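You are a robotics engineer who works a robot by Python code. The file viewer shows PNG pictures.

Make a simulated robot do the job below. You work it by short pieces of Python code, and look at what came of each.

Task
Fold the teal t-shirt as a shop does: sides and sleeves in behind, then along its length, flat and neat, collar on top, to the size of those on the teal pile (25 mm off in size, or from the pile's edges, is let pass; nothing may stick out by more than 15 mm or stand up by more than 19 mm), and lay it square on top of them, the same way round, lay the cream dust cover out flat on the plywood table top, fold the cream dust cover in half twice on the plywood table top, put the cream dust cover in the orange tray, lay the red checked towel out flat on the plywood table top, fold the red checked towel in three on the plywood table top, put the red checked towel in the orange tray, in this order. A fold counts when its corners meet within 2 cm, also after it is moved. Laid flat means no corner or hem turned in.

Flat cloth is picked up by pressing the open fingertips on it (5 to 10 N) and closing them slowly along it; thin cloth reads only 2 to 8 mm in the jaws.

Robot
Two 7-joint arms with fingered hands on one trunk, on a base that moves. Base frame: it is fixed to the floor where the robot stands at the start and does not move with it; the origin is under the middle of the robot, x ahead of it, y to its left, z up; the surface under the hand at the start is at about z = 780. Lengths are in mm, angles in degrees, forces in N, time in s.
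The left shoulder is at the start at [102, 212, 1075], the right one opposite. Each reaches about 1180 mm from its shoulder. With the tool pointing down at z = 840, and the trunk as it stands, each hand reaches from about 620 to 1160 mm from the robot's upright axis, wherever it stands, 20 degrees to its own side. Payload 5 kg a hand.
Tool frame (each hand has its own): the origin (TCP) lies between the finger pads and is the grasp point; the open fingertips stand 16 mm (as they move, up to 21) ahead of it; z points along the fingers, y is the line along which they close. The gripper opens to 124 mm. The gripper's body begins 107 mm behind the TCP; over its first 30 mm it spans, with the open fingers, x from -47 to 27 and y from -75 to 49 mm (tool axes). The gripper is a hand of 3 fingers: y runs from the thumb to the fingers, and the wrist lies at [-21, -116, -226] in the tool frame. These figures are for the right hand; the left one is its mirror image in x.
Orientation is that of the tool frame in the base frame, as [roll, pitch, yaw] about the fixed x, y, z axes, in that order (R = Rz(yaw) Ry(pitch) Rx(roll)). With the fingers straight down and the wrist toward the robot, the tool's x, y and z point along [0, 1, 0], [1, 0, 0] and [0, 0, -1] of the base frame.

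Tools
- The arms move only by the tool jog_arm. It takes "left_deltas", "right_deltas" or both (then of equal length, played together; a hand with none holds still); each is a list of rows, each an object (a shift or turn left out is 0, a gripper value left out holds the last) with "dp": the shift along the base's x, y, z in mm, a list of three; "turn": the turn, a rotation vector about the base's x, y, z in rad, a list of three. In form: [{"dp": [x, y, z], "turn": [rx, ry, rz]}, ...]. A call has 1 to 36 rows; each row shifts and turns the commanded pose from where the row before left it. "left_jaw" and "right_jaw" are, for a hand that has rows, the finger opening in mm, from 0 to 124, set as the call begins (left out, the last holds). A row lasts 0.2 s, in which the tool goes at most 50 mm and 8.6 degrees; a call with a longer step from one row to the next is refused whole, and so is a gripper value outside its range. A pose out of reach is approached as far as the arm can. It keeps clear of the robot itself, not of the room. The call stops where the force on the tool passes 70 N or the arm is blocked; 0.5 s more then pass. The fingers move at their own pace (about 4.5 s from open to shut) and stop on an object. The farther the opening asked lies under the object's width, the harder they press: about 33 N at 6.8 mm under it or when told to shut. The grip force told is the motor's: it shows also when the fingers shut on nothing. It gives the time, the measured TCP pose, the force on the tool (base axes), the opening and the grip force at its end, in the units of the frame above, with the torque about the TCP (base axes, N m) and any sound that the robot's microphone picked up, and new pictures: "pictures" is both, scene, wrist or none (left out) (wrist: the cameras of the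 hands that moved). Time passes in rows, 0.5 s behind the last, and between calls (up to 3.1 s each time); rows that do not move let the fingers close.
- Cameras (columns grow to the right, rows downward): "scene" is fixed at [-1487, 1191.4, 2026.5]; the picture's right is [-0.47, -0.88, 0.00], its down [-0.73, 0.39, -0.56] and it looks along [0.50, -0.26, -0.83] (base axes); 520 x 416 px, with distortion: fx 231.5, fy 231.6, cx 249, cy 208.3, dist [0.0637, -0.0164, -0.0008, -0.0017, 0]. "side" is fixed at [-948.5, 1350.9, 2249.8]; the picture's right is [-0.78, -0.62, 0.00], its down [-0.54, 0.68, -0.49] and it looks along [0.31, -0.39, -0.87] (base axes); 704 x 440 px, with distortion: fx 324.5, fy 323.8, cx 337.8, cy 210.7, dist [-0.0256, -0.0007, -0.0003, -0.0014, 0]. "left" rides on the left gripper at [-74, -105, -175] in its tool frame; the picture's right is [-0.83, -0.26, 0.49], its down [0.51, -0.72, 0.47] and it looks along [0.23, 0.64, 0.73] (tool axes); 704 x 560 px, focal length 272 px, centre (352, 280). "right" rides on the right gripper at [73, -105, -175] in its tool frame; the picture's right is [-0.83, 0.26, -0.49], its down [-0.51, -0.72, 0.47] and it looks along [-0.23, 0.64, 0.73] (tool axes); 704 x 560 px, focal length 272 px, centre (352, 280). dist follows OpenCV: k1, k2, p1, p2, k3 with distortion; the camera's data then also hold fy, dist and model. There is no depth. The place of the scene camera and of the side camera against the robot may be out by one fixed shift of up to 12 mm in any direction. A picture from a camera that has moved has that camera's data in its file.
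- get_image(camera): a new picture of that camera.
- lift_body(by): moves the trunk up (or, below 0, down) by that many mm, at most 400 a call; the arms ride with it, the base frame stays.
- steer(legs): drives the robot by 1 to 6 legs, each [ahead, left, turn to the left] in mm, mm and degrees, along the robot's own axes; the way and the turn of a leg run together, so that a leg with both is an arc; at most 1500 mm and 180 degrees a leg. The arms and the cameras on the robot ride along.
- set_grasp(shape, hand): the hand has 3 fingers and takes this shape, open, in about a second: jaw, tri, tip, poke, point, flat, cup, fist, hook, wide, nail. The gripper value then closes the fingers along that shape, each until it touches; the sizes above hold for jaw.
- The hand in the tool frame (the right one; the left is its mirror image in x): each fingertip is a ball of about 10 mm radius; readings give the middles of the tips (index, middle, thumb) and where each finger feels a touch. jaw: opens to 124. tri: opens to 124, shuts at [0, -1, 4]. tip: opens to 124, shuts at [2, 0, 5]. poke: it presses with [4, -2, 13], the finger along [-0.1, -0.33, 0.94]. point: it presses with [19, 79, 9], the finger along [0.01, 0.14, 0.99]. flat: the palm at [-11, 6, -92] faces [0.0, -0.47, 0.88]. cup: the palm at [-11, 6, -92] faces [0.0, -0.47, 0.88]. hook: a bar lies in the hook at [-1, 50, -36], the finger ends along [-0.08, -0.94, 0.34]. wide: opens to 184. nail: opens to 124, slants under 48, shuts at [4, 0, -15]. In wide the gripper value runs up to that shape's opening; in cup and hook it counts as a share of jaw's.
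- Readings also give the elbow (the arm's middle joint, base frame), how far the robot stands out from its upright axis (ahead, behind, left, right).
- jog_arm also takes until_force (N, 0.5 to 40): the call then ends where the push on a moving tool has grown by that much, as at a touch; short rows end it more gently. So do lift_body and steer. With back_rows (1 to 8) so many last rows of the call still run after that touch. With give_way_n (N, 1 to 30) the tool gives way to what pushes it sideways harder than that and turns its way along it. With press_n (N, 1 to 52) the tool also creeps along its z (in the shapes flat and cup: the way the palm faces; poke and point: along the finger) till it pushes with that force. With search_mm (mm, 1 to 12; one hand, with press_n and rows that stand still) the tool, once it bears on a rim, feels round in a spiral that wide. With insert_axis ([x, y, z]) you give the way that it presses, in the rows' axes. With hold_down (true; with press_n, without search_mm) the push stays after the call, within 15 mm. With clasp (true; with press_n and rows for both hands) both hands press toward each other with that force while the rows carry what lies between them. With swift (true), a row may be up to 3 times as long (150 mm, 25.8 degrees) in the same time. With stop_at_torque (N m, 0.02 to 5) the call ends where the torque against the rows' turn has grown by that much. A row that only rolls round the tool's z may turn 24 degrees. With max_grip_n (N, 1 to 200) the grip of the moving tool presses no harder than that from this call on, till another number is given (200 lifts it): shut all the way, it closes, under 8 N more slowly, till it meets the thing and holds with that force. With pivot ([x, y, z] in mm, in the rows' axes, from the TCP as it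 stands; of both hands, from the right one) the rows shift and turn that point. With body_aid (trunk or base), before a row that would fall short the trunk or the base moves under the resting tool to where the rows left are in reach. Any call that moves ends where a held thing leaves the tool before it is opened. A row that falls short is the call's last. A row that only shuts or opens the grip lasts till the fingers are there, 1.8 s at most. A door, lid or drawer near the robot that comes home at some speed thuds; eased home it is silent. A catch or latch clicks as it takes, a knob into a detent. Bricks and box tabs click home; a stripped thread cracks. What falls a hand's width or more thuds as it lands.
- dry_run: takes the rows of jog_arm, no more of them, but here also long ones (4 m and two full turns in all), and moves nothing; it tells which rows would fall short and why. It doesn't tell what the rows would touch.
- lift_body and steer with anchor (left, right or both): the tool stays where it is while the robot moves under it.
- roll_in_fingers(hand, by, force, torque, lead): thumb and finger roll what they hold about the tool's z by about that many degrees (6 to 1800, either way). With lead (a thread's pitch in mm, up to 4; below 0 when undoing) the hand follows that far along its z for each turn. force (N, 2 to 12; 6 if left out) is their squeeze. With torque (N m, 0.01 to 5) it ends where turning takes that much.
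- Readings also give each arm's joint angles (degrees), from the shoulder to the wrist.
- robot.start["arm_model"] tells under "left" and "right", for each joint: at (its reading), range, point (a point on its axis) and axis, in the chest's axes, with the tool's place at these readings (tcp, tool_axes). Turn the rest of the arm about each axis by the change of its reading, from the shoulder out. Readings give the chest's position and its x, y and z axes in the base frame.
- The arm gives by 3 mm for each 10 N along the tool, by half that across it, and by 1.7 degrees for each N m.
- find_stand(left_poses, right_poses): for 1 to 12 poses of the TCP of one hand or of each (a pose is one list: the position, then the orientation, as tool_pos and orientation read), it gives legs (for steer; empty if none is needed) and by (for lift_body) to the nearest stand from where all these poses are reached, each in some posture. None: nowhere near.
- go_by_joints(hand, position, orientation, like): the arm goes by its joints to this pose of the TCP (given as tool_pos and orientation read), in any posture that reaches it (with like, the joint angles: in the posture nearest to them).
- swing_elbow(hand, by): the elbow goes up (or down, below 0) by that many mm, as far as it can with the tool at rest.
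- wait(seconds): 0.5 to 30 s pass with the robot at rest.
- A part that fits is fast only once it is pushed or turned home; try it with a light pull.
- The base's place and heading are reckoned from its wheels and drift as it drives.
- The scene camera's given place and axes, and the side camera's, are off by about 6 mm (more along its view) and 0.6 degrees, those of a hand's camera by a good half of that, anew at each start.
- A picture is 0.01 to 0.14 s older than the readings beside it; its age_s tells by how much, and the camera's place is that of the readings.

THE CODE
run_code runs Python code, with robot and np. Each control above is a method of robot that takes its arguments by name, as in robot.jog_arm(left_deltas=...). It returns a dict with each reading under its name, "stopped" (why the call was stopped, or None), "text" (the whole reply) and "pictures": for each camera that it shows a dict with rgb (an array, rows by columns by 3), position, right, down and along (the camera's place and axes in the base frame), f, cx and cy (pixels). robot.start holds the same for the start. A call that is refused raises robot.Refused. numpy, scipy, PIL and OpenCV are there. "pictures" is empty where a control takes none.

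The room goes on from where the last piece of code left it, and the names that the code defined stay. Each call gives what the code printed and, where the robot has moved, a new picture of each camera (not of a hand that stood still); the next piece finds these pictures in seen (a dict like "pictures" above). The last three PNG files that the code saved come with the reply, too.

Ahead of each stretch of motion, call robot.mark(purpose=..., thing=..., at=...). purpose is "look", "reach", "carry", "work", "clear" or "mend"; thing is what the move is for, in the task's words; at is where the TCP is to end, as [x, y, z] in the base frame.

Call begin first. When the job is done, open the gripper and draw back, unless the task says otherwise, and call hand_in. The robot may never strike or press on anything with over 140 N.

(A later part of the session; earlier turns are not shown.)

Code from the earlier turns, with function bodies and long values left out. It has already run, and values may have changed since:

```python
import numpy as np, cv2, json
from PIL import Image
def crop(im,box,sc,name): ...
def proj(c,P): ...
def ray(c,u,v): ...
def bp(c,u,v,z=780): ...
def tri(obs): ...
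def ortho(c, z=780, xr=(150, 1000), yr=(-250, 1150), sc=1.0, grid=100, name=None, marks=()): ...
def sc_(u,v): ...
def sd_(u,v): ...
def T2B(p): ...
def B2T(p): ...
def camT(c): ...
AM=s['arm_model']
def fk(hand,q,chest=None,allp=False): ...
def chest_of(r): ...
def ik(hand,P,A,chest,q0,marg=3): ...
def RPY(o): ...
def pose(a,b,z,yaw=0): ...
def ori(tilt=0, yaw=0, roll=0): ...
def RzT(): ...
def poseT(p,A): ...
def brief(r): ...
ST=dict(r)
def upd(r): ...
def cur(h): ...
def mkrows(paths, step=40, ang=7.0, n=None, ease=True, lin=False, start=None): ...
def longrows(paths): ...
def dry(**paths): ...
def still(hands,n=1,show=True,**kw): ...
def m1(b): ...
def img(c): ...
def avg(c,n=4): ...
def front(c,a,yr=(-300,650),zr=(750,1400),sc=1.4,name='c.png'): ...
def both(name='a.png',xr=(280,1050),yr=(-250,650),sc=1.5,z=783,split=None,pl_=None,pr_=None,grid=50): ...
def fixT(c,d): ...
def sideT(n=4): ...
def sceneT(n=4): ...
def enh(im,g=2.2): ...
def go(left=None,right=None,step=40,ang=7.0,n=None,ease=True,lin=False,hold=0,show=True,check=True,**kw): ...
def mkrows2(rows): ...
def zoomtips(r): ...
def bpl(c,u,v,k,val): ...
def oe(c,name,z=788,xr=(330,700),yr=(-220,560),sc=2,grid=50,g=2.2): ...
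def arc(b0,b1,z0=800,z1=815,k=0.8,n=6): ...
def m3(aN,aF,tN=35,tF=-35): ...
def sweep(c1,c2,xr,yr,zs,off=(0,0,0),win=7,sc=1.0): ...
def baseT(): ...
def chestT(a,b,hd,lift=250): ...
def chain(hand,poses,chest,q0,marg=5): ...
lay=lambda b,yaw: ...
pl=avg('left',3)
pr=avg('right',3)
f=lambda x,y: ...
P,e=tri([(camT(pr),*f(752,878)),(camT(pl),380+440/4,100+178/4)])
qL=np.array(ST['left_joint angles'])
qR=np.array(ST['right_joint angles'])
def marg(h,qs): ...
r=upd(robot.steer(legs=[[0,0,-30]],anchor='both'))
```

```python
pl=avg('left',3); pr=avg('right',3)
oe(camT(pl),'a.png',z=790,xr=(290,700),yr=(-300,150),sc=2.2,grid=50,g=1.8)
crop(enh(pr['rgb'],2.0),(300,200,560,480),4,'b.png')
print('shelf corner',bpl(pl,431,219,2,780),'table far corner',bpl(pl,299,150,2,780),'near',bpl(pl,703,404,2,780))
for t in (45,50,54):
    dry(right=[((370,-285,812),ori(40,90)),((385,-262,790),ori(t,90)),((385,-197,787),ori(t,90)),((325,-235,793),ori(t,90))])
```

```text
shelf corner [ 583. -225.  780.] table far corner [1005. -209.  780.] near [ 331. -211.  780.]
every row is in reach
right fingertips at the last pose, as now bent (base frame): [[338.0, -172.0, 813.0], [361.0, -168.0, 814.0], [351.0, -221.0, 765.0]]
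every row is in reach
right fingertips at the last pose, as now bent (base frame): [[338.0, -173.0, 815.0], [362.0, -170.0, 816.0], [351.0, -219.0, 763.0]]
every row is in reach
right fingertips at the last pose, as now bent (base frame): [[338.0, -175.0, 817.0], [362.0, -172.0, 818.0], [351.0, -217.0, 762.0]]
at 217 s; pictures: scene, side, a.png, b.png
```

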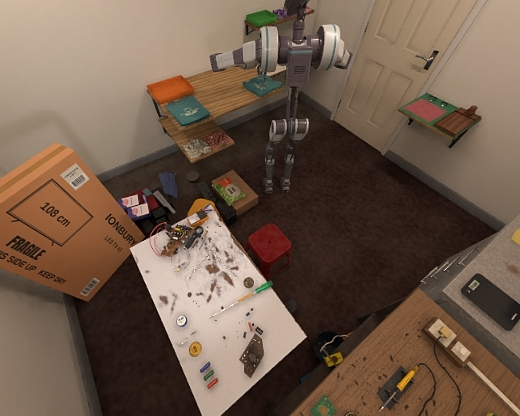

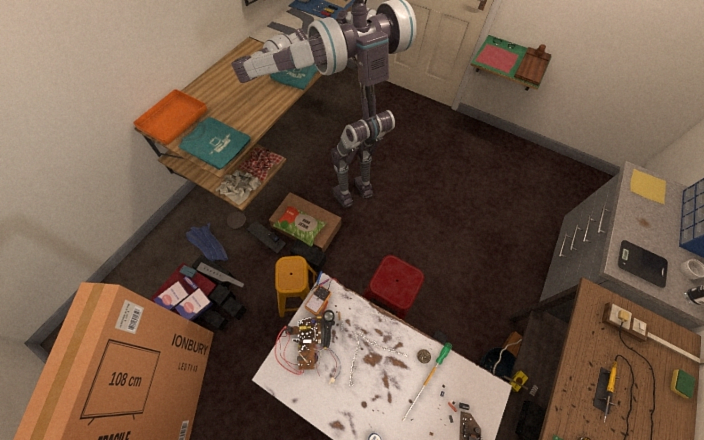

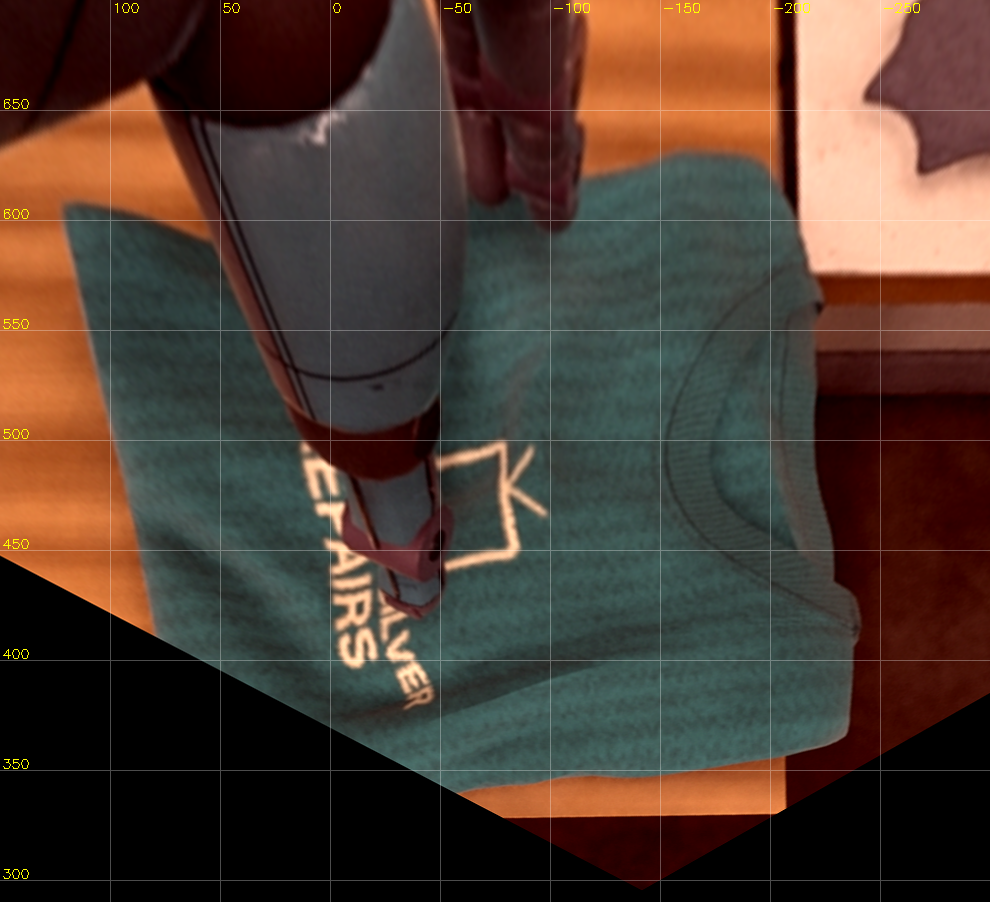

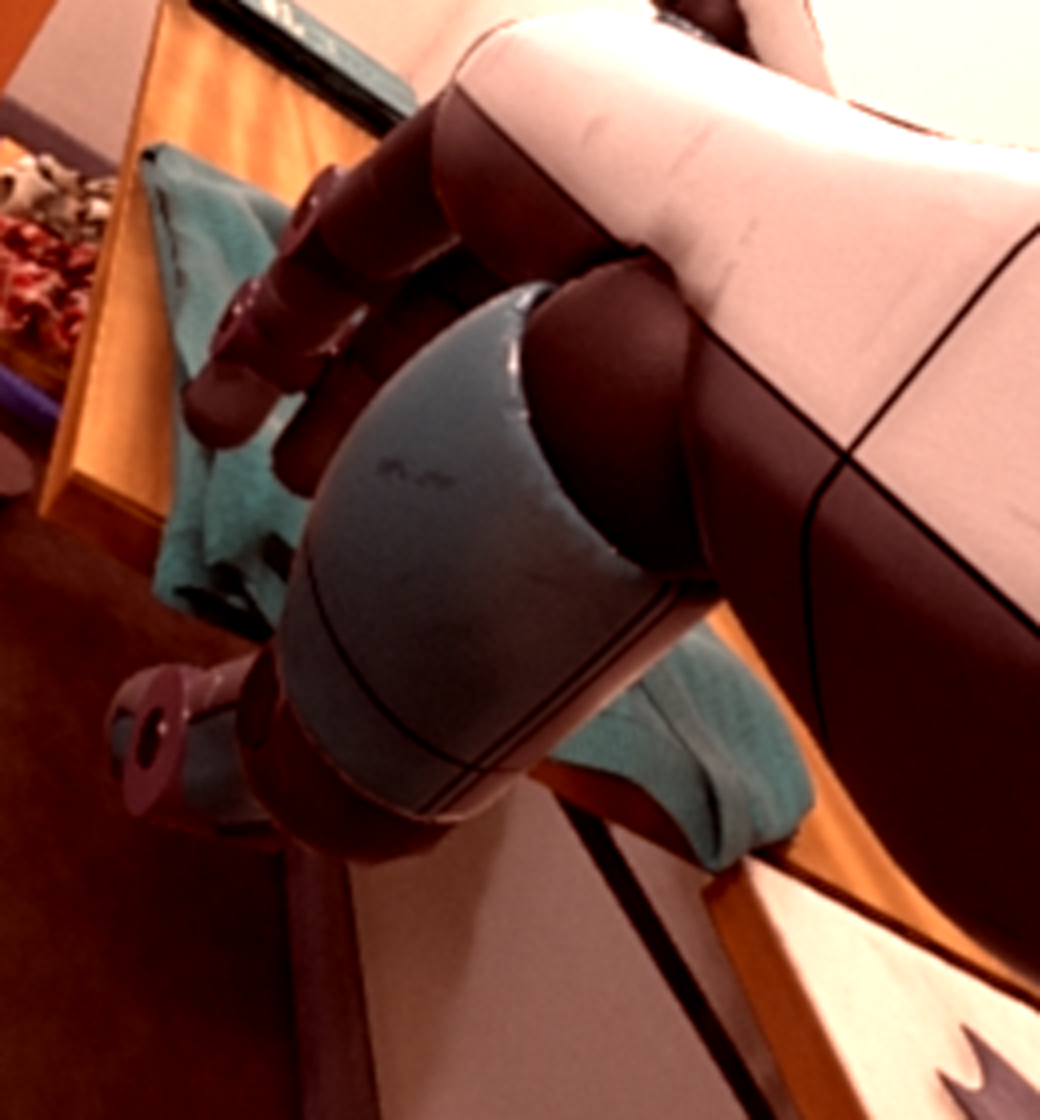

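```python
r=go(left=[((530,-115,858),ori(-1,-40)),((562,-145,845),ori(-1,-65))],right=[((370,-295,812),ori(40,90)),((387,-268,789),ori(53,90))],left_jaw=50,right_jaw=62,pictures='wrist')
pl=r['pictures']['left'];pr=r['pictures']['right']
Image.fromarray(np.hstack([enh(pl['rgb'],1.6),enh(pr['rgb'],1.6)])).save('a.png')
crop(enh(pr['rgb'],2.0),(240,200,500,460),4,'b.png')
```

```text
stopped: None | t 218.8
left T [ 561.9 -145.2  845.3] ori [-178.9, 0.0, 31.3] F [0.2, 0.1, 0.3] open 48.3 grip 0.0 q [82.2, 44.5, -85.8, 94.7, 55.8, -44.7, 25.6] elb [ 449.  387. 1175.]
right T [ 386.2 -268.4  788.9] ori [127.0, -0.1, -173.8] F [3.2, 1.0, 1.2] open 60.0 grip 0.0 q [70.9, 12.1, -66.0, 18.9, 140.7, -112.1, -121.2] elb [  79. -326. 1058.]
at 219 s; pictures: scene, right, left, side, a.png, b.png
```

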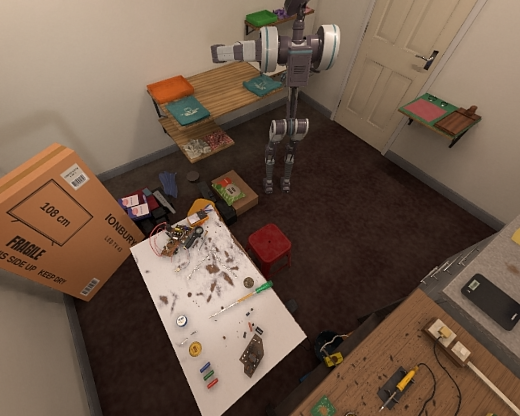

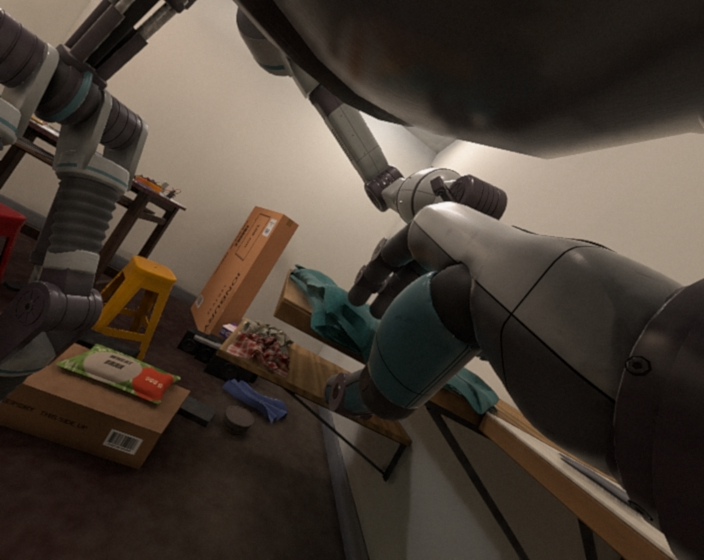

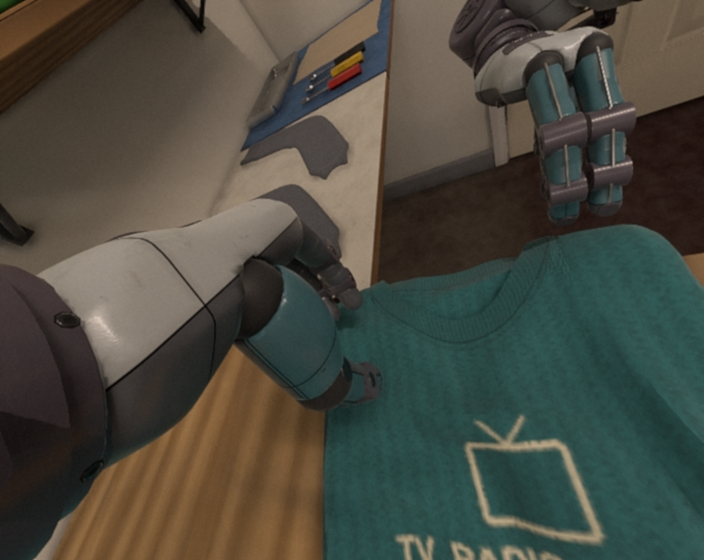

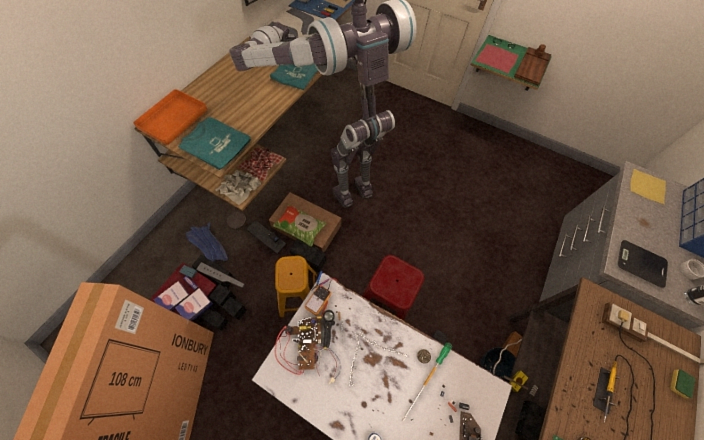

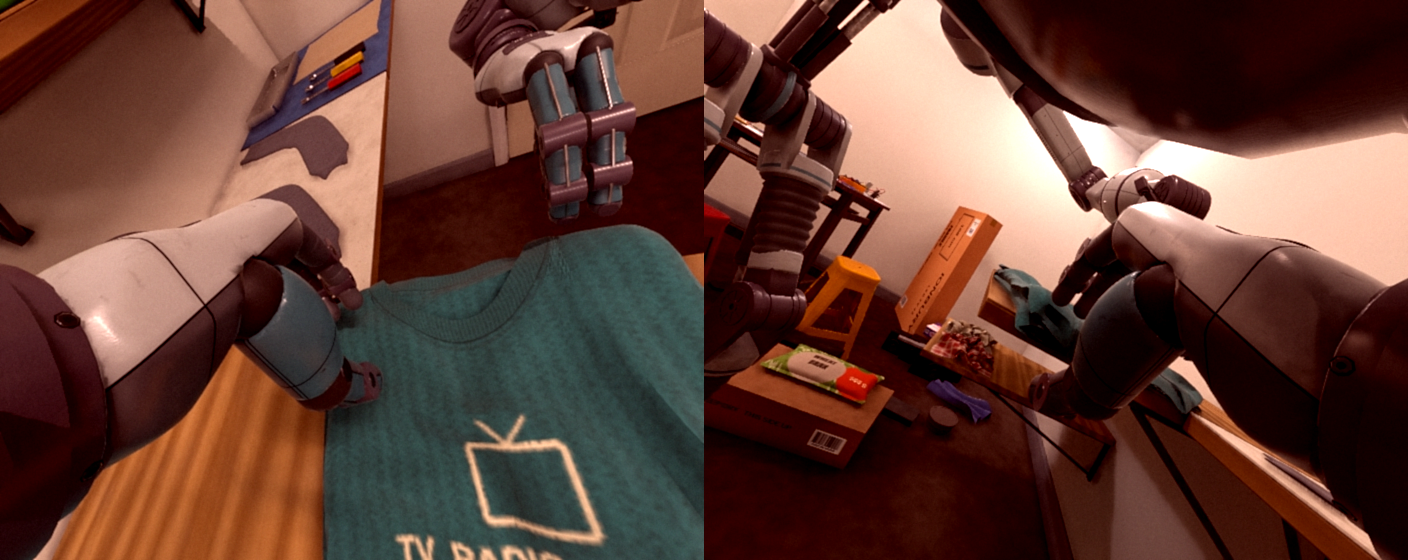

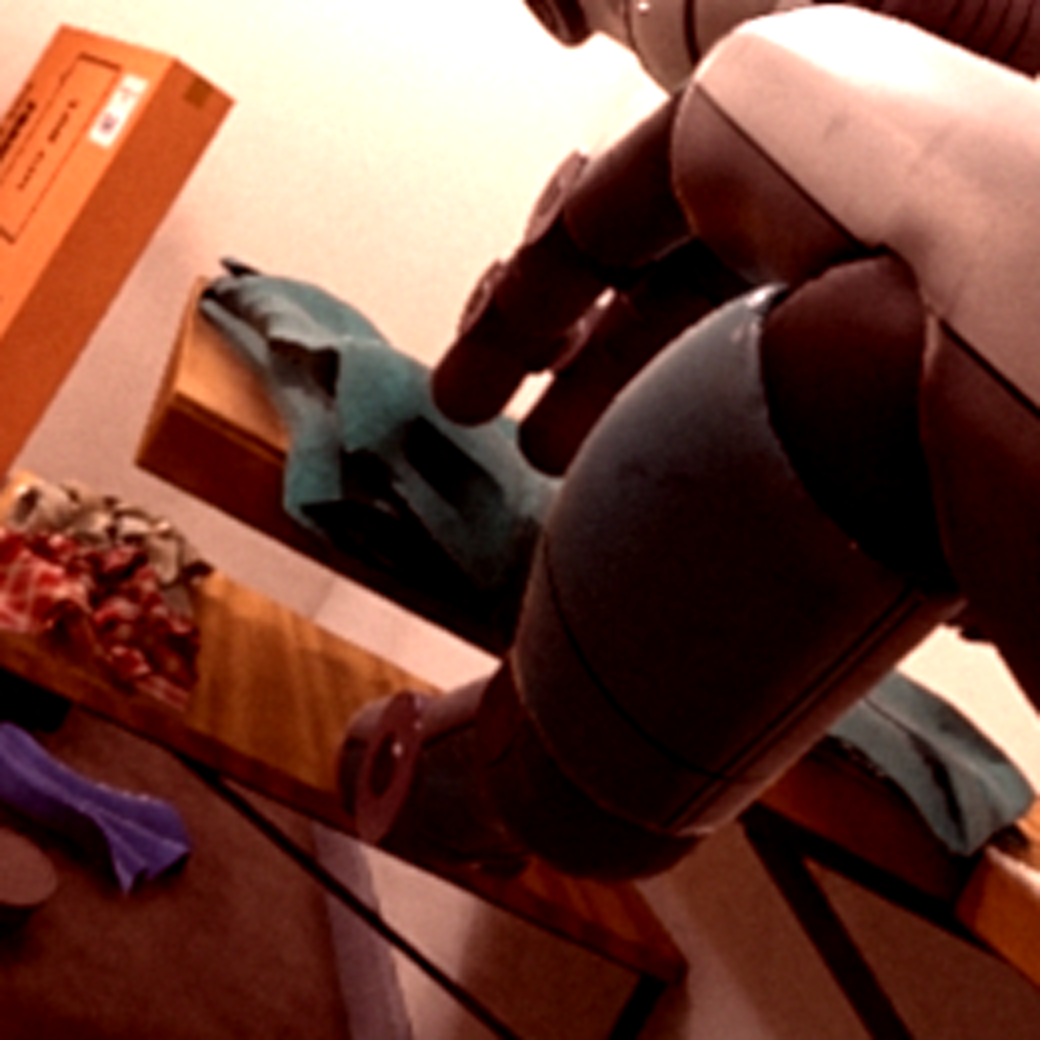

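```python
def camfrom(h,p,A,ref):
    # hand camera (T frame) for TCP pose p,A ; ref = (picture, pose) of same hand
    c,(p0,A0)=ref; c=camT(c); M=A@A0.T; d=dict(c)
    d['position']=np.array(p)+M@(c['position']-p0)
    for k in('right','down','along'): d[k]=M@c[k]
    return d
refR=(pr,cur('right')); refL=(pl,cur('left'))
c0=camfrom('right',[340.3,-291.6,835.3],RzT().T@RPY([152.0,0.3,-175.2]),refR)
c1=camT(pr)
g=lambda x,y:(240+x/4,200+y/4)
for n,u0,u1 in [('table corner',(75,470),(178,392)),('hem corner',(157,597),(287,510)),('shoulder corner',(208,562),(343,450)),('far collar tip',(715,868),(958,852)),('shelf corner',(750,855),(990,850))]:
    print(n,*tri([(c0,*f(*u0)),(c1,*g(*u1))]))
print('collar near tip',tri([(camT(pl),560,238),(c1,*g(490,585))]))
print(ST['right_fingertips'])
def tipsT(h):
    p,A=cur(h); return np.round(p+np.array(ST[h+'_fingertips'])@A.T,1)
print(tipsT('right'),tipsT('left'))
for u in [(178,392),(285,455)]: print(bpl(pr,*g(*u),1,-209))
print(bpl(pr,*g(140,462),1,-209))
```

```text
table corner [ 328.76014517 -206.30155746  781.94878339] [array([-1.1, -0.2]), array([1.3, 0.2])]
hem corner [ 361.7319225  -229.69591552  773.52377194] [array([-1.6, -0.3]), array([1.9, 0.3])]
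shoulder corner [ 365.86949861 -230.66175837  791.37702089] [array([-1.9, -0.4]), array([2.2, 0.3])]
far collar tip [ 573.73907703 -224.8176607   777.63475378] [array([-2. , -1.2]), array([2.6, 0.8])]
shelf corner [ 595.00635492 -213.27224463  780.85229154] [array([-1.7, -1. ]), array([2.1, 0.7])]
collar near tip (array([ 404.8020346 , -242.19635452,  781.48821602]), [array([-1.4, -0.2]), array([-1. , -0.5])])
[[8.2, 41.4, 5.3], [-15.9, 41.0, 5.4], [0.0, -42.0, 3.2]]
[[ 378.1 -239.2  818.8]
 [ 402.2 -239.4  818.4]
 [ 386.1 -291.1  753.4]] [[ 569.2 -179.   839.8]
 [ 591.2 -169.9  839. ]
 [ 547.5 -113.1  843.4]]
[ 327. -209.  782.]
[ 357. -209.  781.]
[ 328. -209.  763.]
at 219 s; pictures: none, as the robot has not moved
```

```python
robot.mark(purpose='reach',thing='teal t-shirt',at=[float(x) for x in T2B([383,-186,772])])
r=go(left=[((570,-125,836),ori(-1,-68)),((580,-112,824),ori(-1,-72)),((580,-112,812),ori(-1,-72))],
     right=[((384,-245,790),ori(49,90)),((383,-188,785),ori(48,90)),((383,-186,772),ori(48,90))],right_jaw=75,step=22,hold=2,pictures='wrist')
pl=r['pictures']['left'];pr=r['pictures']['right']
print(tipsT('right'),tipsT('left'))
print([l for l in r['text'].split('\n') if 'touch' in l or 'mean' in l])
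Image.fromarray(np.hstack([enh(pl['rgb'],1.6),enh(pr['rgb'],1.6)])).save('a.png')
crop(enh(pr['rgb'],2.0),(240,200,500,460),4,'b.png')
```

```text
stopped: None | t 220.6
left T [ 579.9 -111.9  812.5] ori [-179.3, 0.1, 24.2] F [0.0, 0.0, 0.7] open 48.9 grip 0.1 q [81.4, 46.6, -88.1, 90.5, 66.1, -37.5, 9.1] elb [ 444.  406. 1176.]
right T [ 382.9 -186.3  772.7] ori [131.5, 0.1, -173.5] F [2.4, 0.1, 4.3] open 75.0 grip 0.1 q [64.9, 19.2, -67.6, 44.9, 139.7, -94.8, -113.9] elb [  14. -354. 1028.]
[[ 374.1 -150.8  805. ]
 [ 398.4 -150.6  805.1]
 [ 382.3 -216.9  734.7]] [[ 583.1 -146.4  807.2]
 [ 606.  -140.1  806.4]
 [ 568.5  -77.1  810.1]]
['left_mean force: [0.19, -0.05, 0.62]', 'right_mean force: [2.44, -0.09, 3.85]']
at 221 s; pictures: scene, right, left, side, a.png, b.png
```

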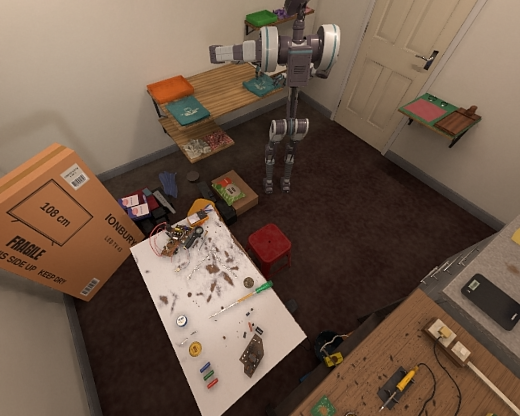

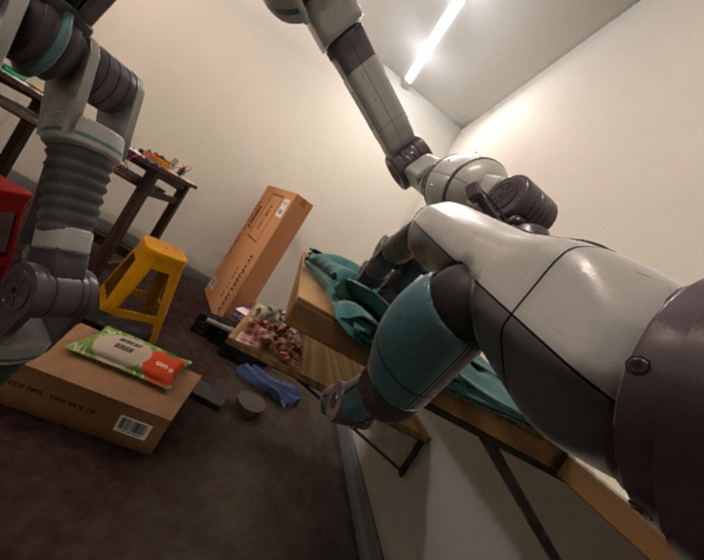

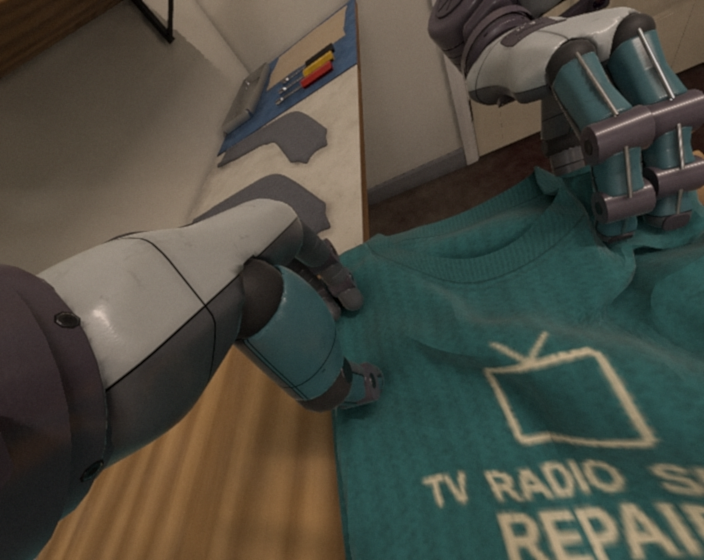

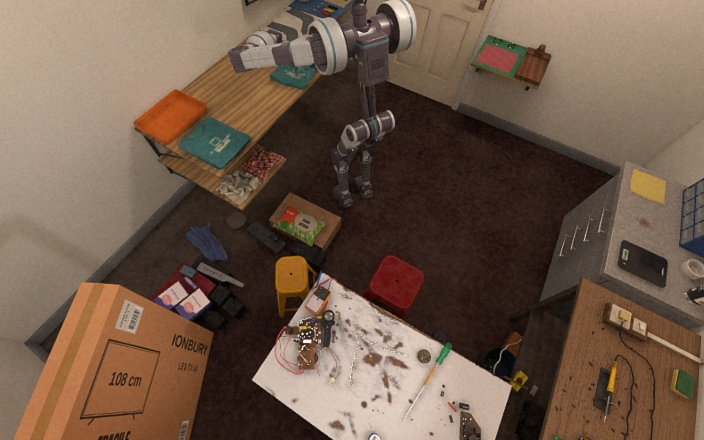

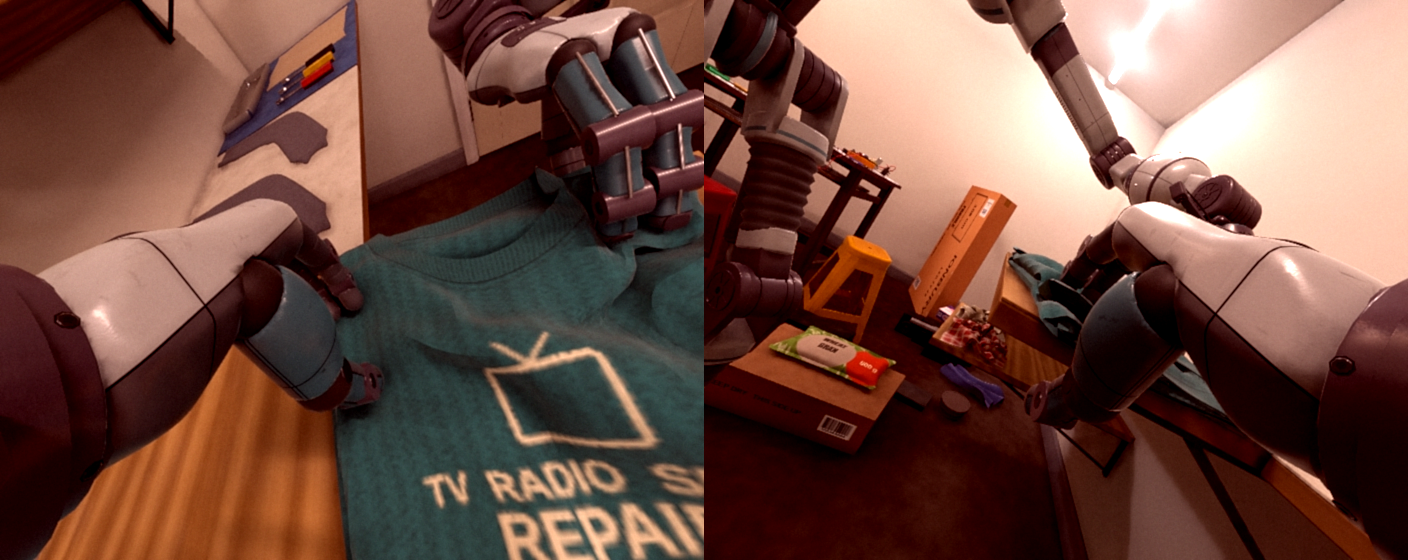

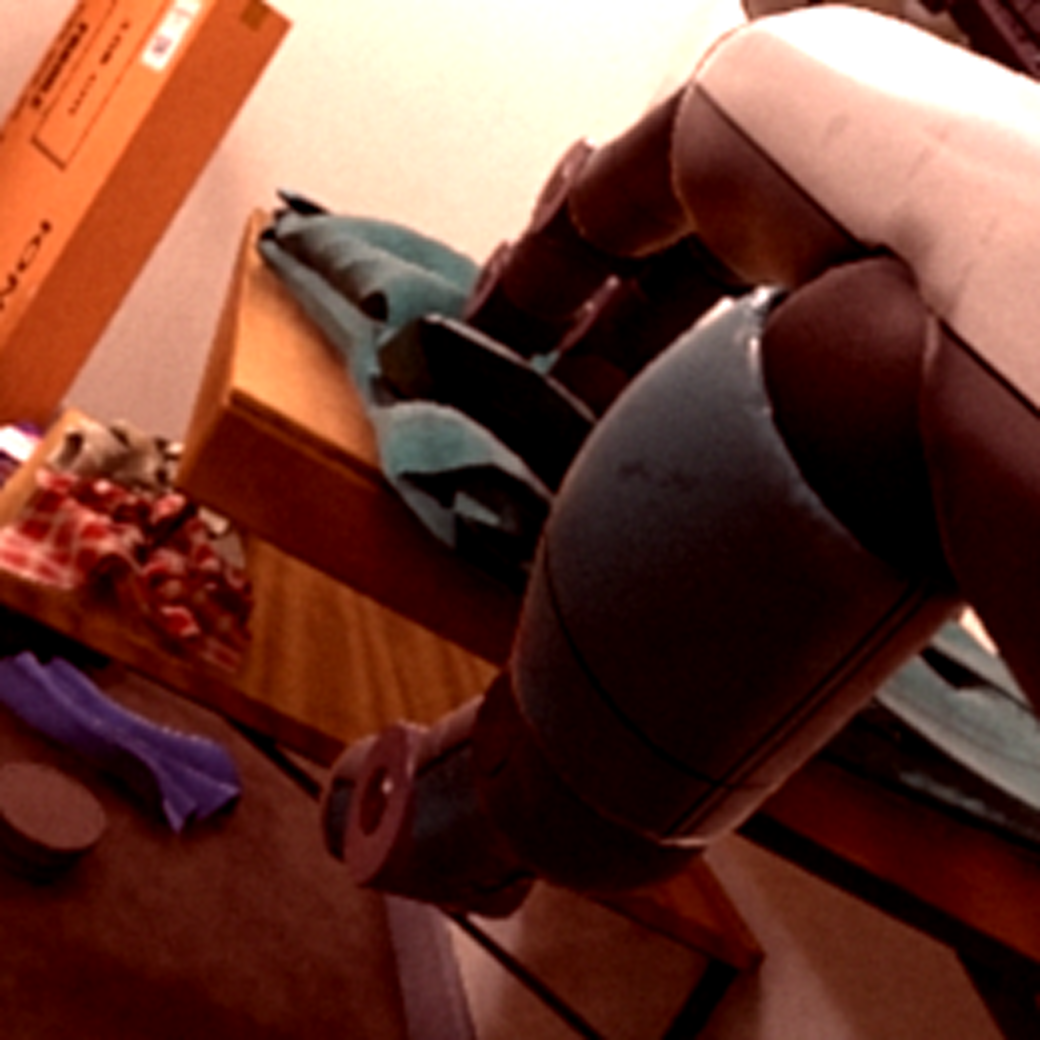

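```python
pl=avg('left',4); pr=avg('right',4)
crop(enh(pl['rgb'],2.2),(444,130,704,350),4.5,'a.png')
crop(enh(pr['rgb'],3.5),(290,235,410,365),8,'b.png')
oe(camT(pl),'c.png',z=803,xr=(320,660),yr=(-280,0),sc=3,grid=50,g=2.0)
for n,u in [('sh corner',(425,316)),('sh corner2',(380,350)),('hem',(455,548)),('hem top',(395,475)),('hem arch',(492,466))]:
    print(n,[bpl(pr,*g(*u),0,a) for a in(360,368,376)])
```

```text
sh corner [array([ 360., -150.,  806.]), array([ 368., -113.,  806.]), array([376., -75., 805.])]
sh corner2 [array([ 360., -126.,  793.]), array([368., -85., 791.]), array([376., -43., 788.])]
hem [array([ 360., -247.,  783.]), array([ 368., -224.,  779.]), array([ 376., -202.,  774.])]
hem top [array([ 360., -200.,  780.]), array([ 368., -170.,  775.]), array([ 376., -140.,  771.])]
hem arch [array([ 360., -242.,  795.]), array([ 368., -219.,  792.]), array([ 376., -196.,  790.])]
at 222 s; pictures: a.png, b.png, c.png
```

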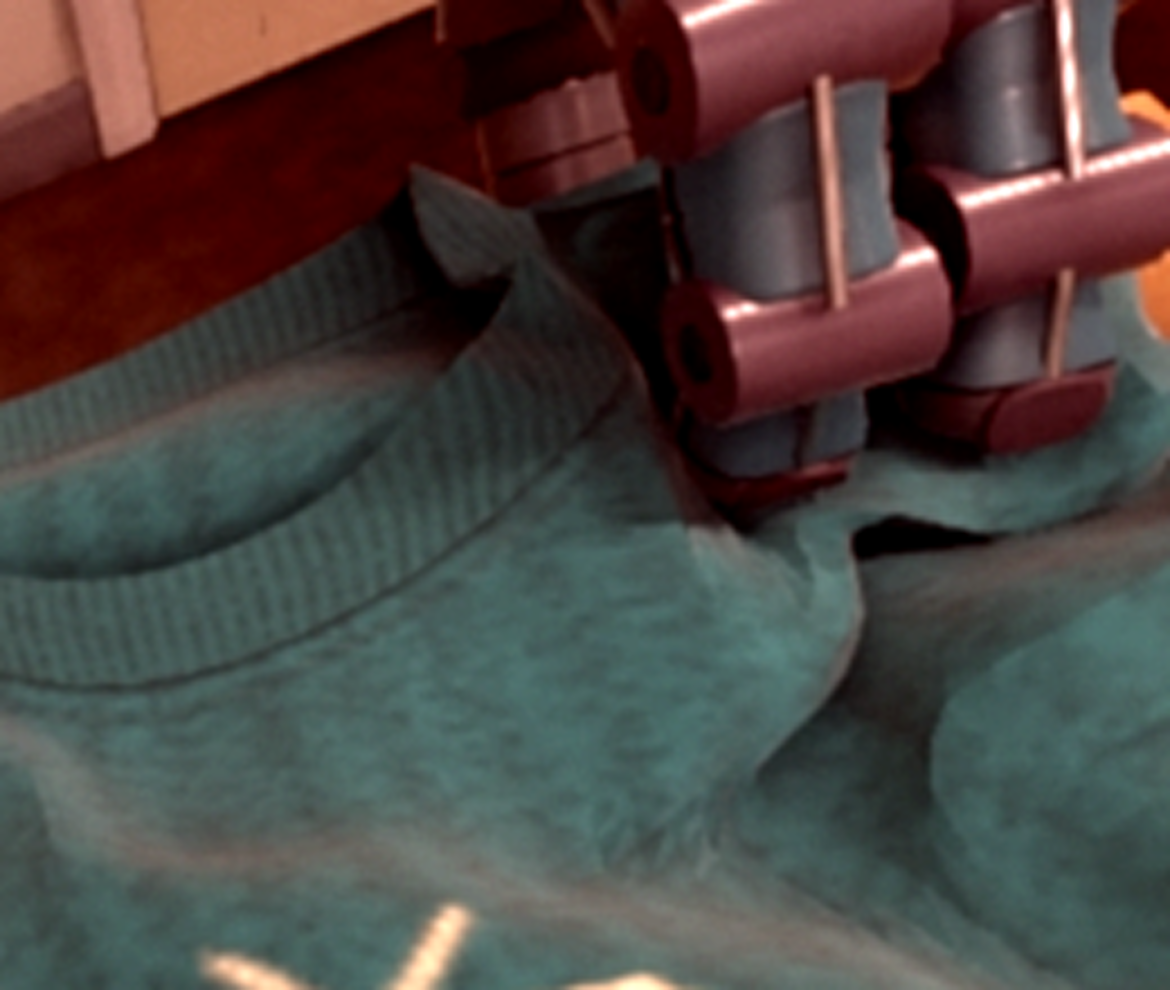

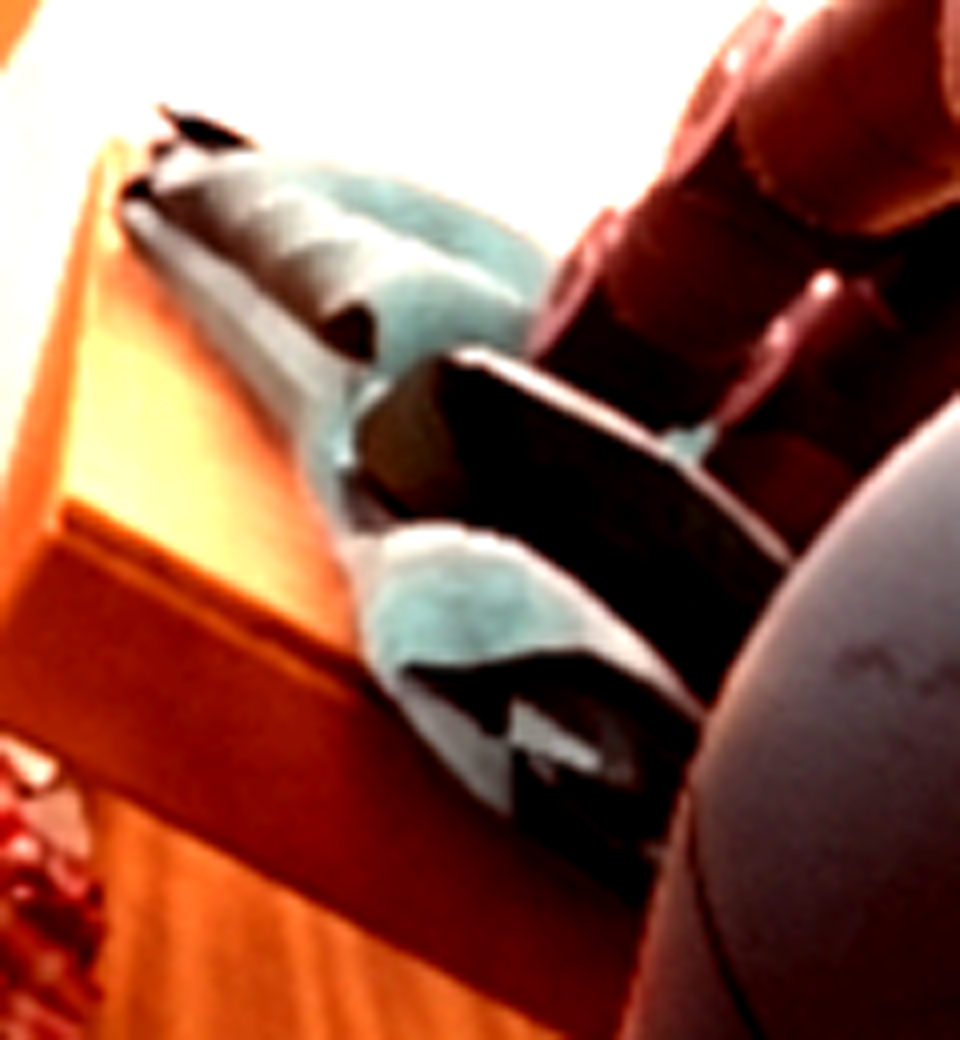

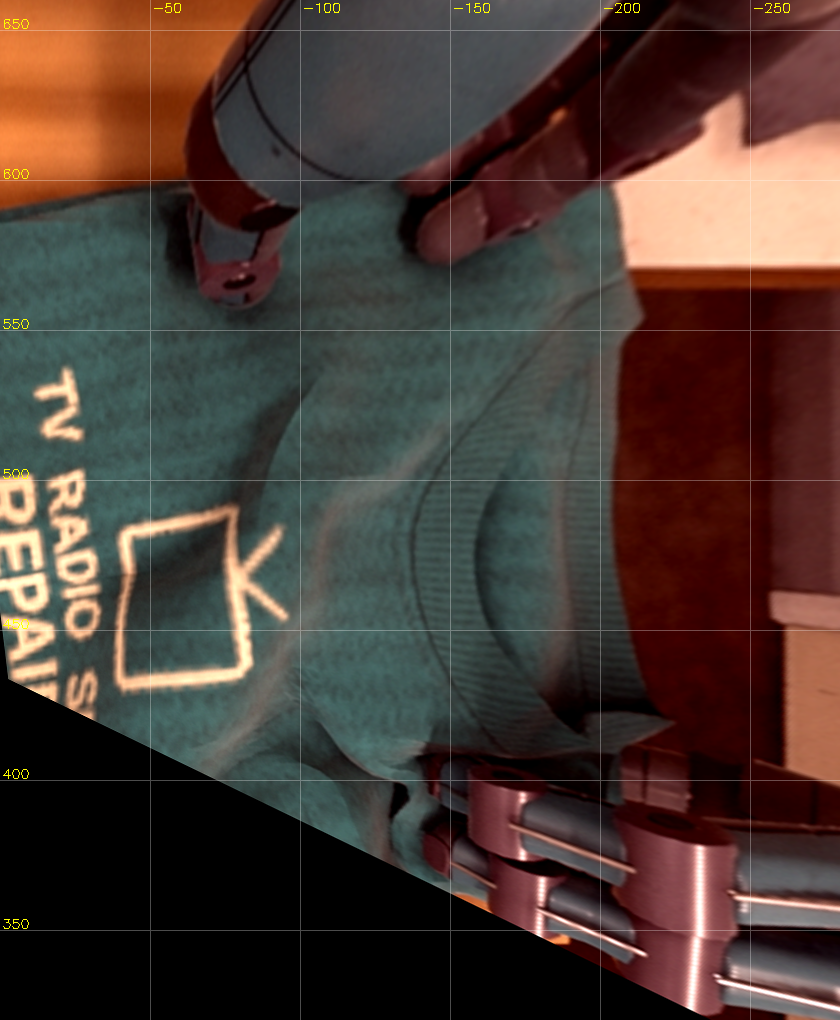

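```python
robot.mark(purpose='mend',thing='teal t-shirt',at=[float(x) for x in T2B([381,-231,777])])
r=go(right=[((383,-194,774),ori(48,90)),((382,-204,778),ori(48,90)),((381,-231,777),ori(48,90))],step=9,lin=True,hold=2,pictures='wrist')
pl=avg('left',3);pr=r['pictures']['right']
print(tipsT('right'))
print([l for l in r['text'].split('\n') if 'touch' in l or 'mean' in l])
crop(enh(pl['rgb'],2.2),(444,130,704,350),4,'a.png')
crop(enh(pr['rgb'],2.6),(280,235,420,375),7,'b.png')
```

```text
stopped: None | t 224.3
left T [ 579.9 -111.9  812.4] ori [-179.2, 0.1, 24.2] F [0.4, -0.1, 0.8] open 48.9 grip 0.0 q [81.4, 46.6, -88.1, 90.5, 66.0, -37.5, 9.2] elb [ 444.  406. 1176.]
right T [ 381.4 -230.1  776.2] ori [132.4, 0.1, -174.0] F [2.6, 1.1, 1.5] open 74.1 grip 0.0 q [67.1, 19.4, -68.1, 39.7, 140.1, -98.6, -115.8] elb [  23. -361. 1042.]
[[ 371.5 -193.9  807.9]
 [ 397.3 -194.   808. ]
 [ 380.7 -261.3  738.7]]
['left_mean force: [0.37, 0.12, 0.8]', 'right_mean force: [2.57, 0.99, 1.49]']
at 225 s; pictures: scene, right, side, a.png, b.png
```

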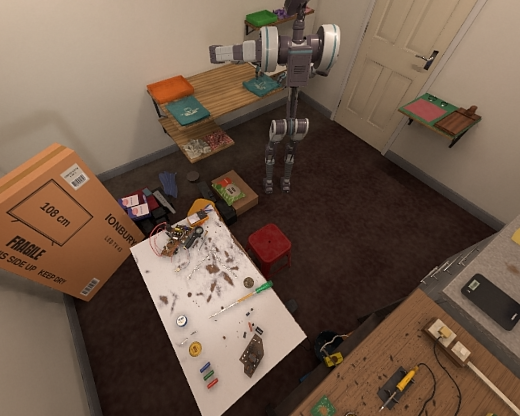

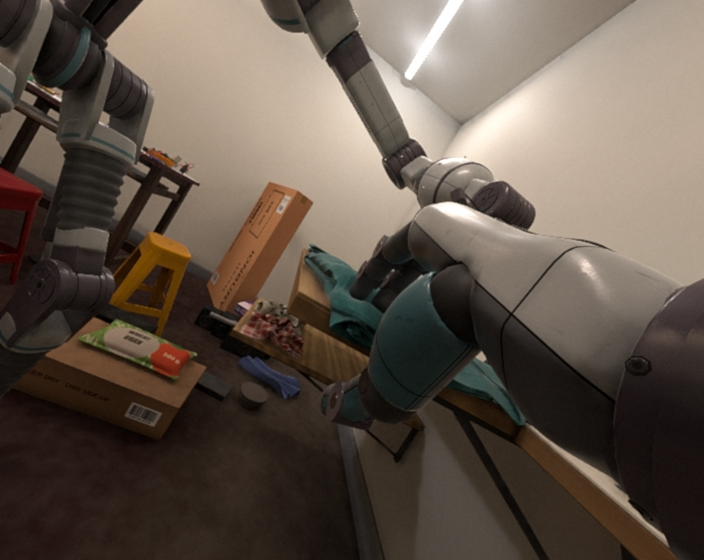

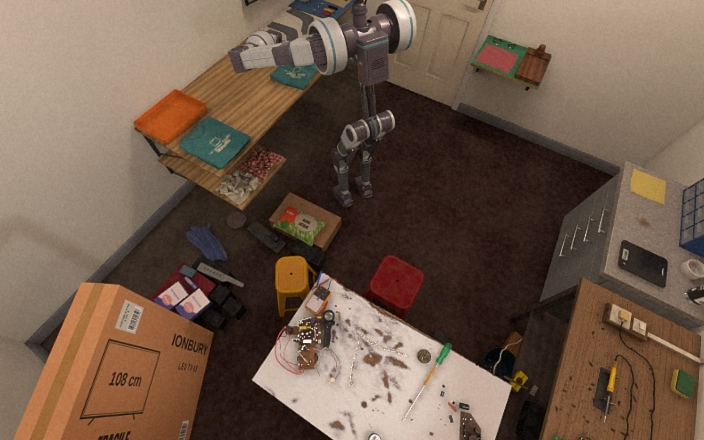

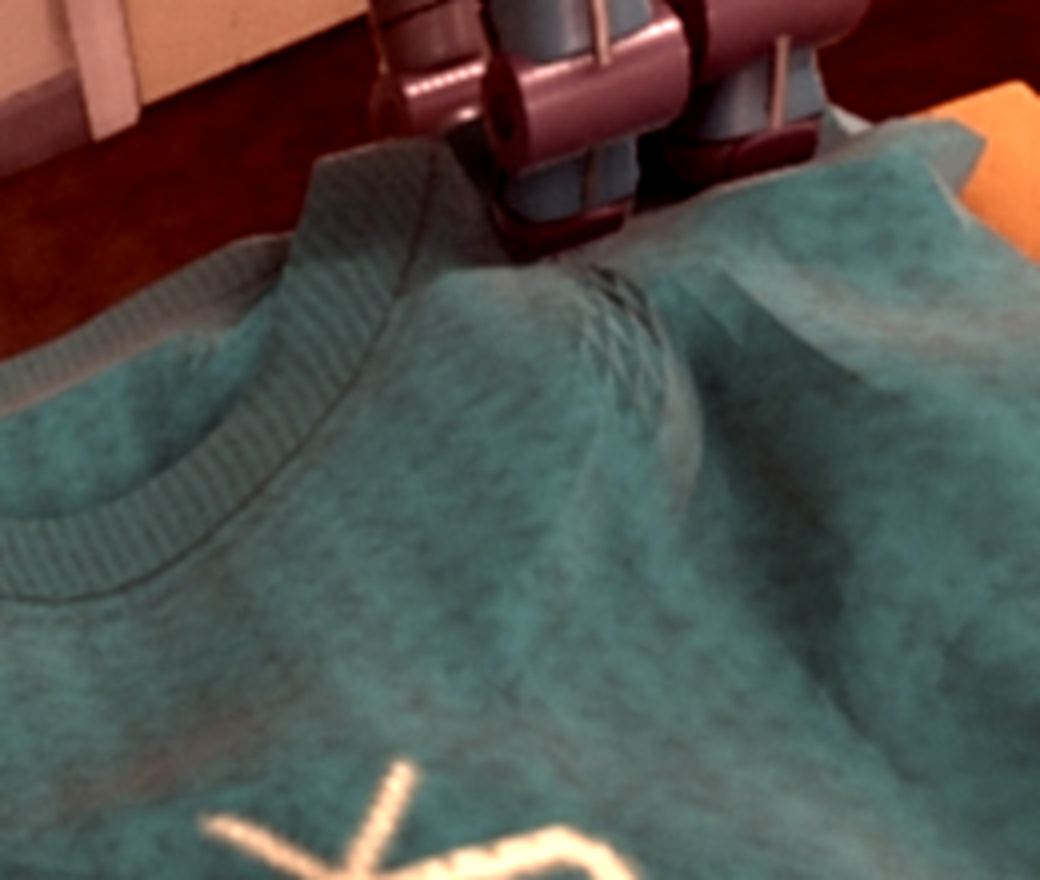

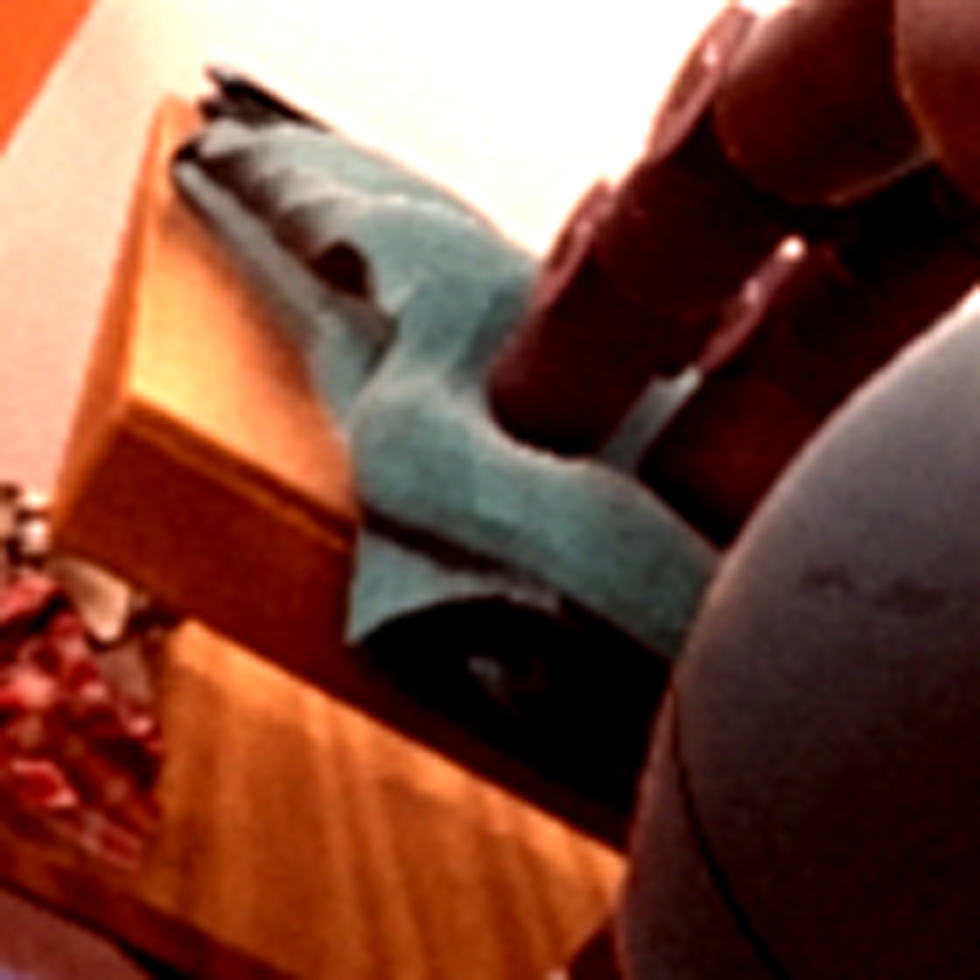

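```python
robot.mark(purpose='work',thing='teal t-shirt',at=[float(x) for x in T2B([545,-160,808.5])])
r=go(left=[((580,-112,808.5),ori(-1,-72)),((546,-124,808.5),ori(-1,-76)),((545,-160,808.5),ori(-1,-80))],
     right=[((381,-231,773),ori(48,90)),((350,-234,773),ori(48,90)),((349,-243,773),ori(48,90))],step=9,lin=True,hold=2,pictures='wrist')
pl=r['pictures']['left'];pr=r['pictures']['right']
print(tipsT('right'),tipsT('left'))
print([l for l in r['text'].split('\n') if 'touch' in l or 'mean' in l])
Image.fromarray(np.hstack([enh(pl['rgb'],1.8),enh(pr['rgb'],1.8)])).save('a.png')
crop(enh(pr['rgb'],2.6),(290,235,570,475),4,'b.png')
oe(camT(pl),'c.png',z=800,xr=(290,660),yr=(-290,0),sc=2.6,grid=50,g=2.0)
```

```text
stopped: None | t 227.4
left T [ 545.2 -159.2  808.6] ori [-178.9, -0.4, 16.4] F [0.1, 1.1, 1.2] open 50.7 grip 0.0 q [82.5, 41.7, -89.6, 89.2, 69.1, -38.1, 2.9] elb [ 451.  366. 1170.]
right T [ 348.8 -242.8  773.3] ori [132.2, -0.3, -173.3] F [2.6, 1.0, 1.3] open 74.1 grip 0.1 q [64.9, 23.5, -67.0, 45.0, 139.7, -98.5, -115.0] elb [ -10. -379. 1035.]
[[ 338.6 -206.9  805.2]
 [ 364.8 -207.3  805.4]
 [ 348.1 -273.9  735.7]] [[ 542.8 -195.3  802.7]
 [ 567.3 -190.6  802.4]
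 [ 538.1 -124.1  806. ]]
['left_mean force: [0.21, 0.95, 1.31]', 'right_mean force: [2.58, 0.99, 1.34]']
at 228 s; pictures: scene, right, left, side, a.png, b.png, c.png
```

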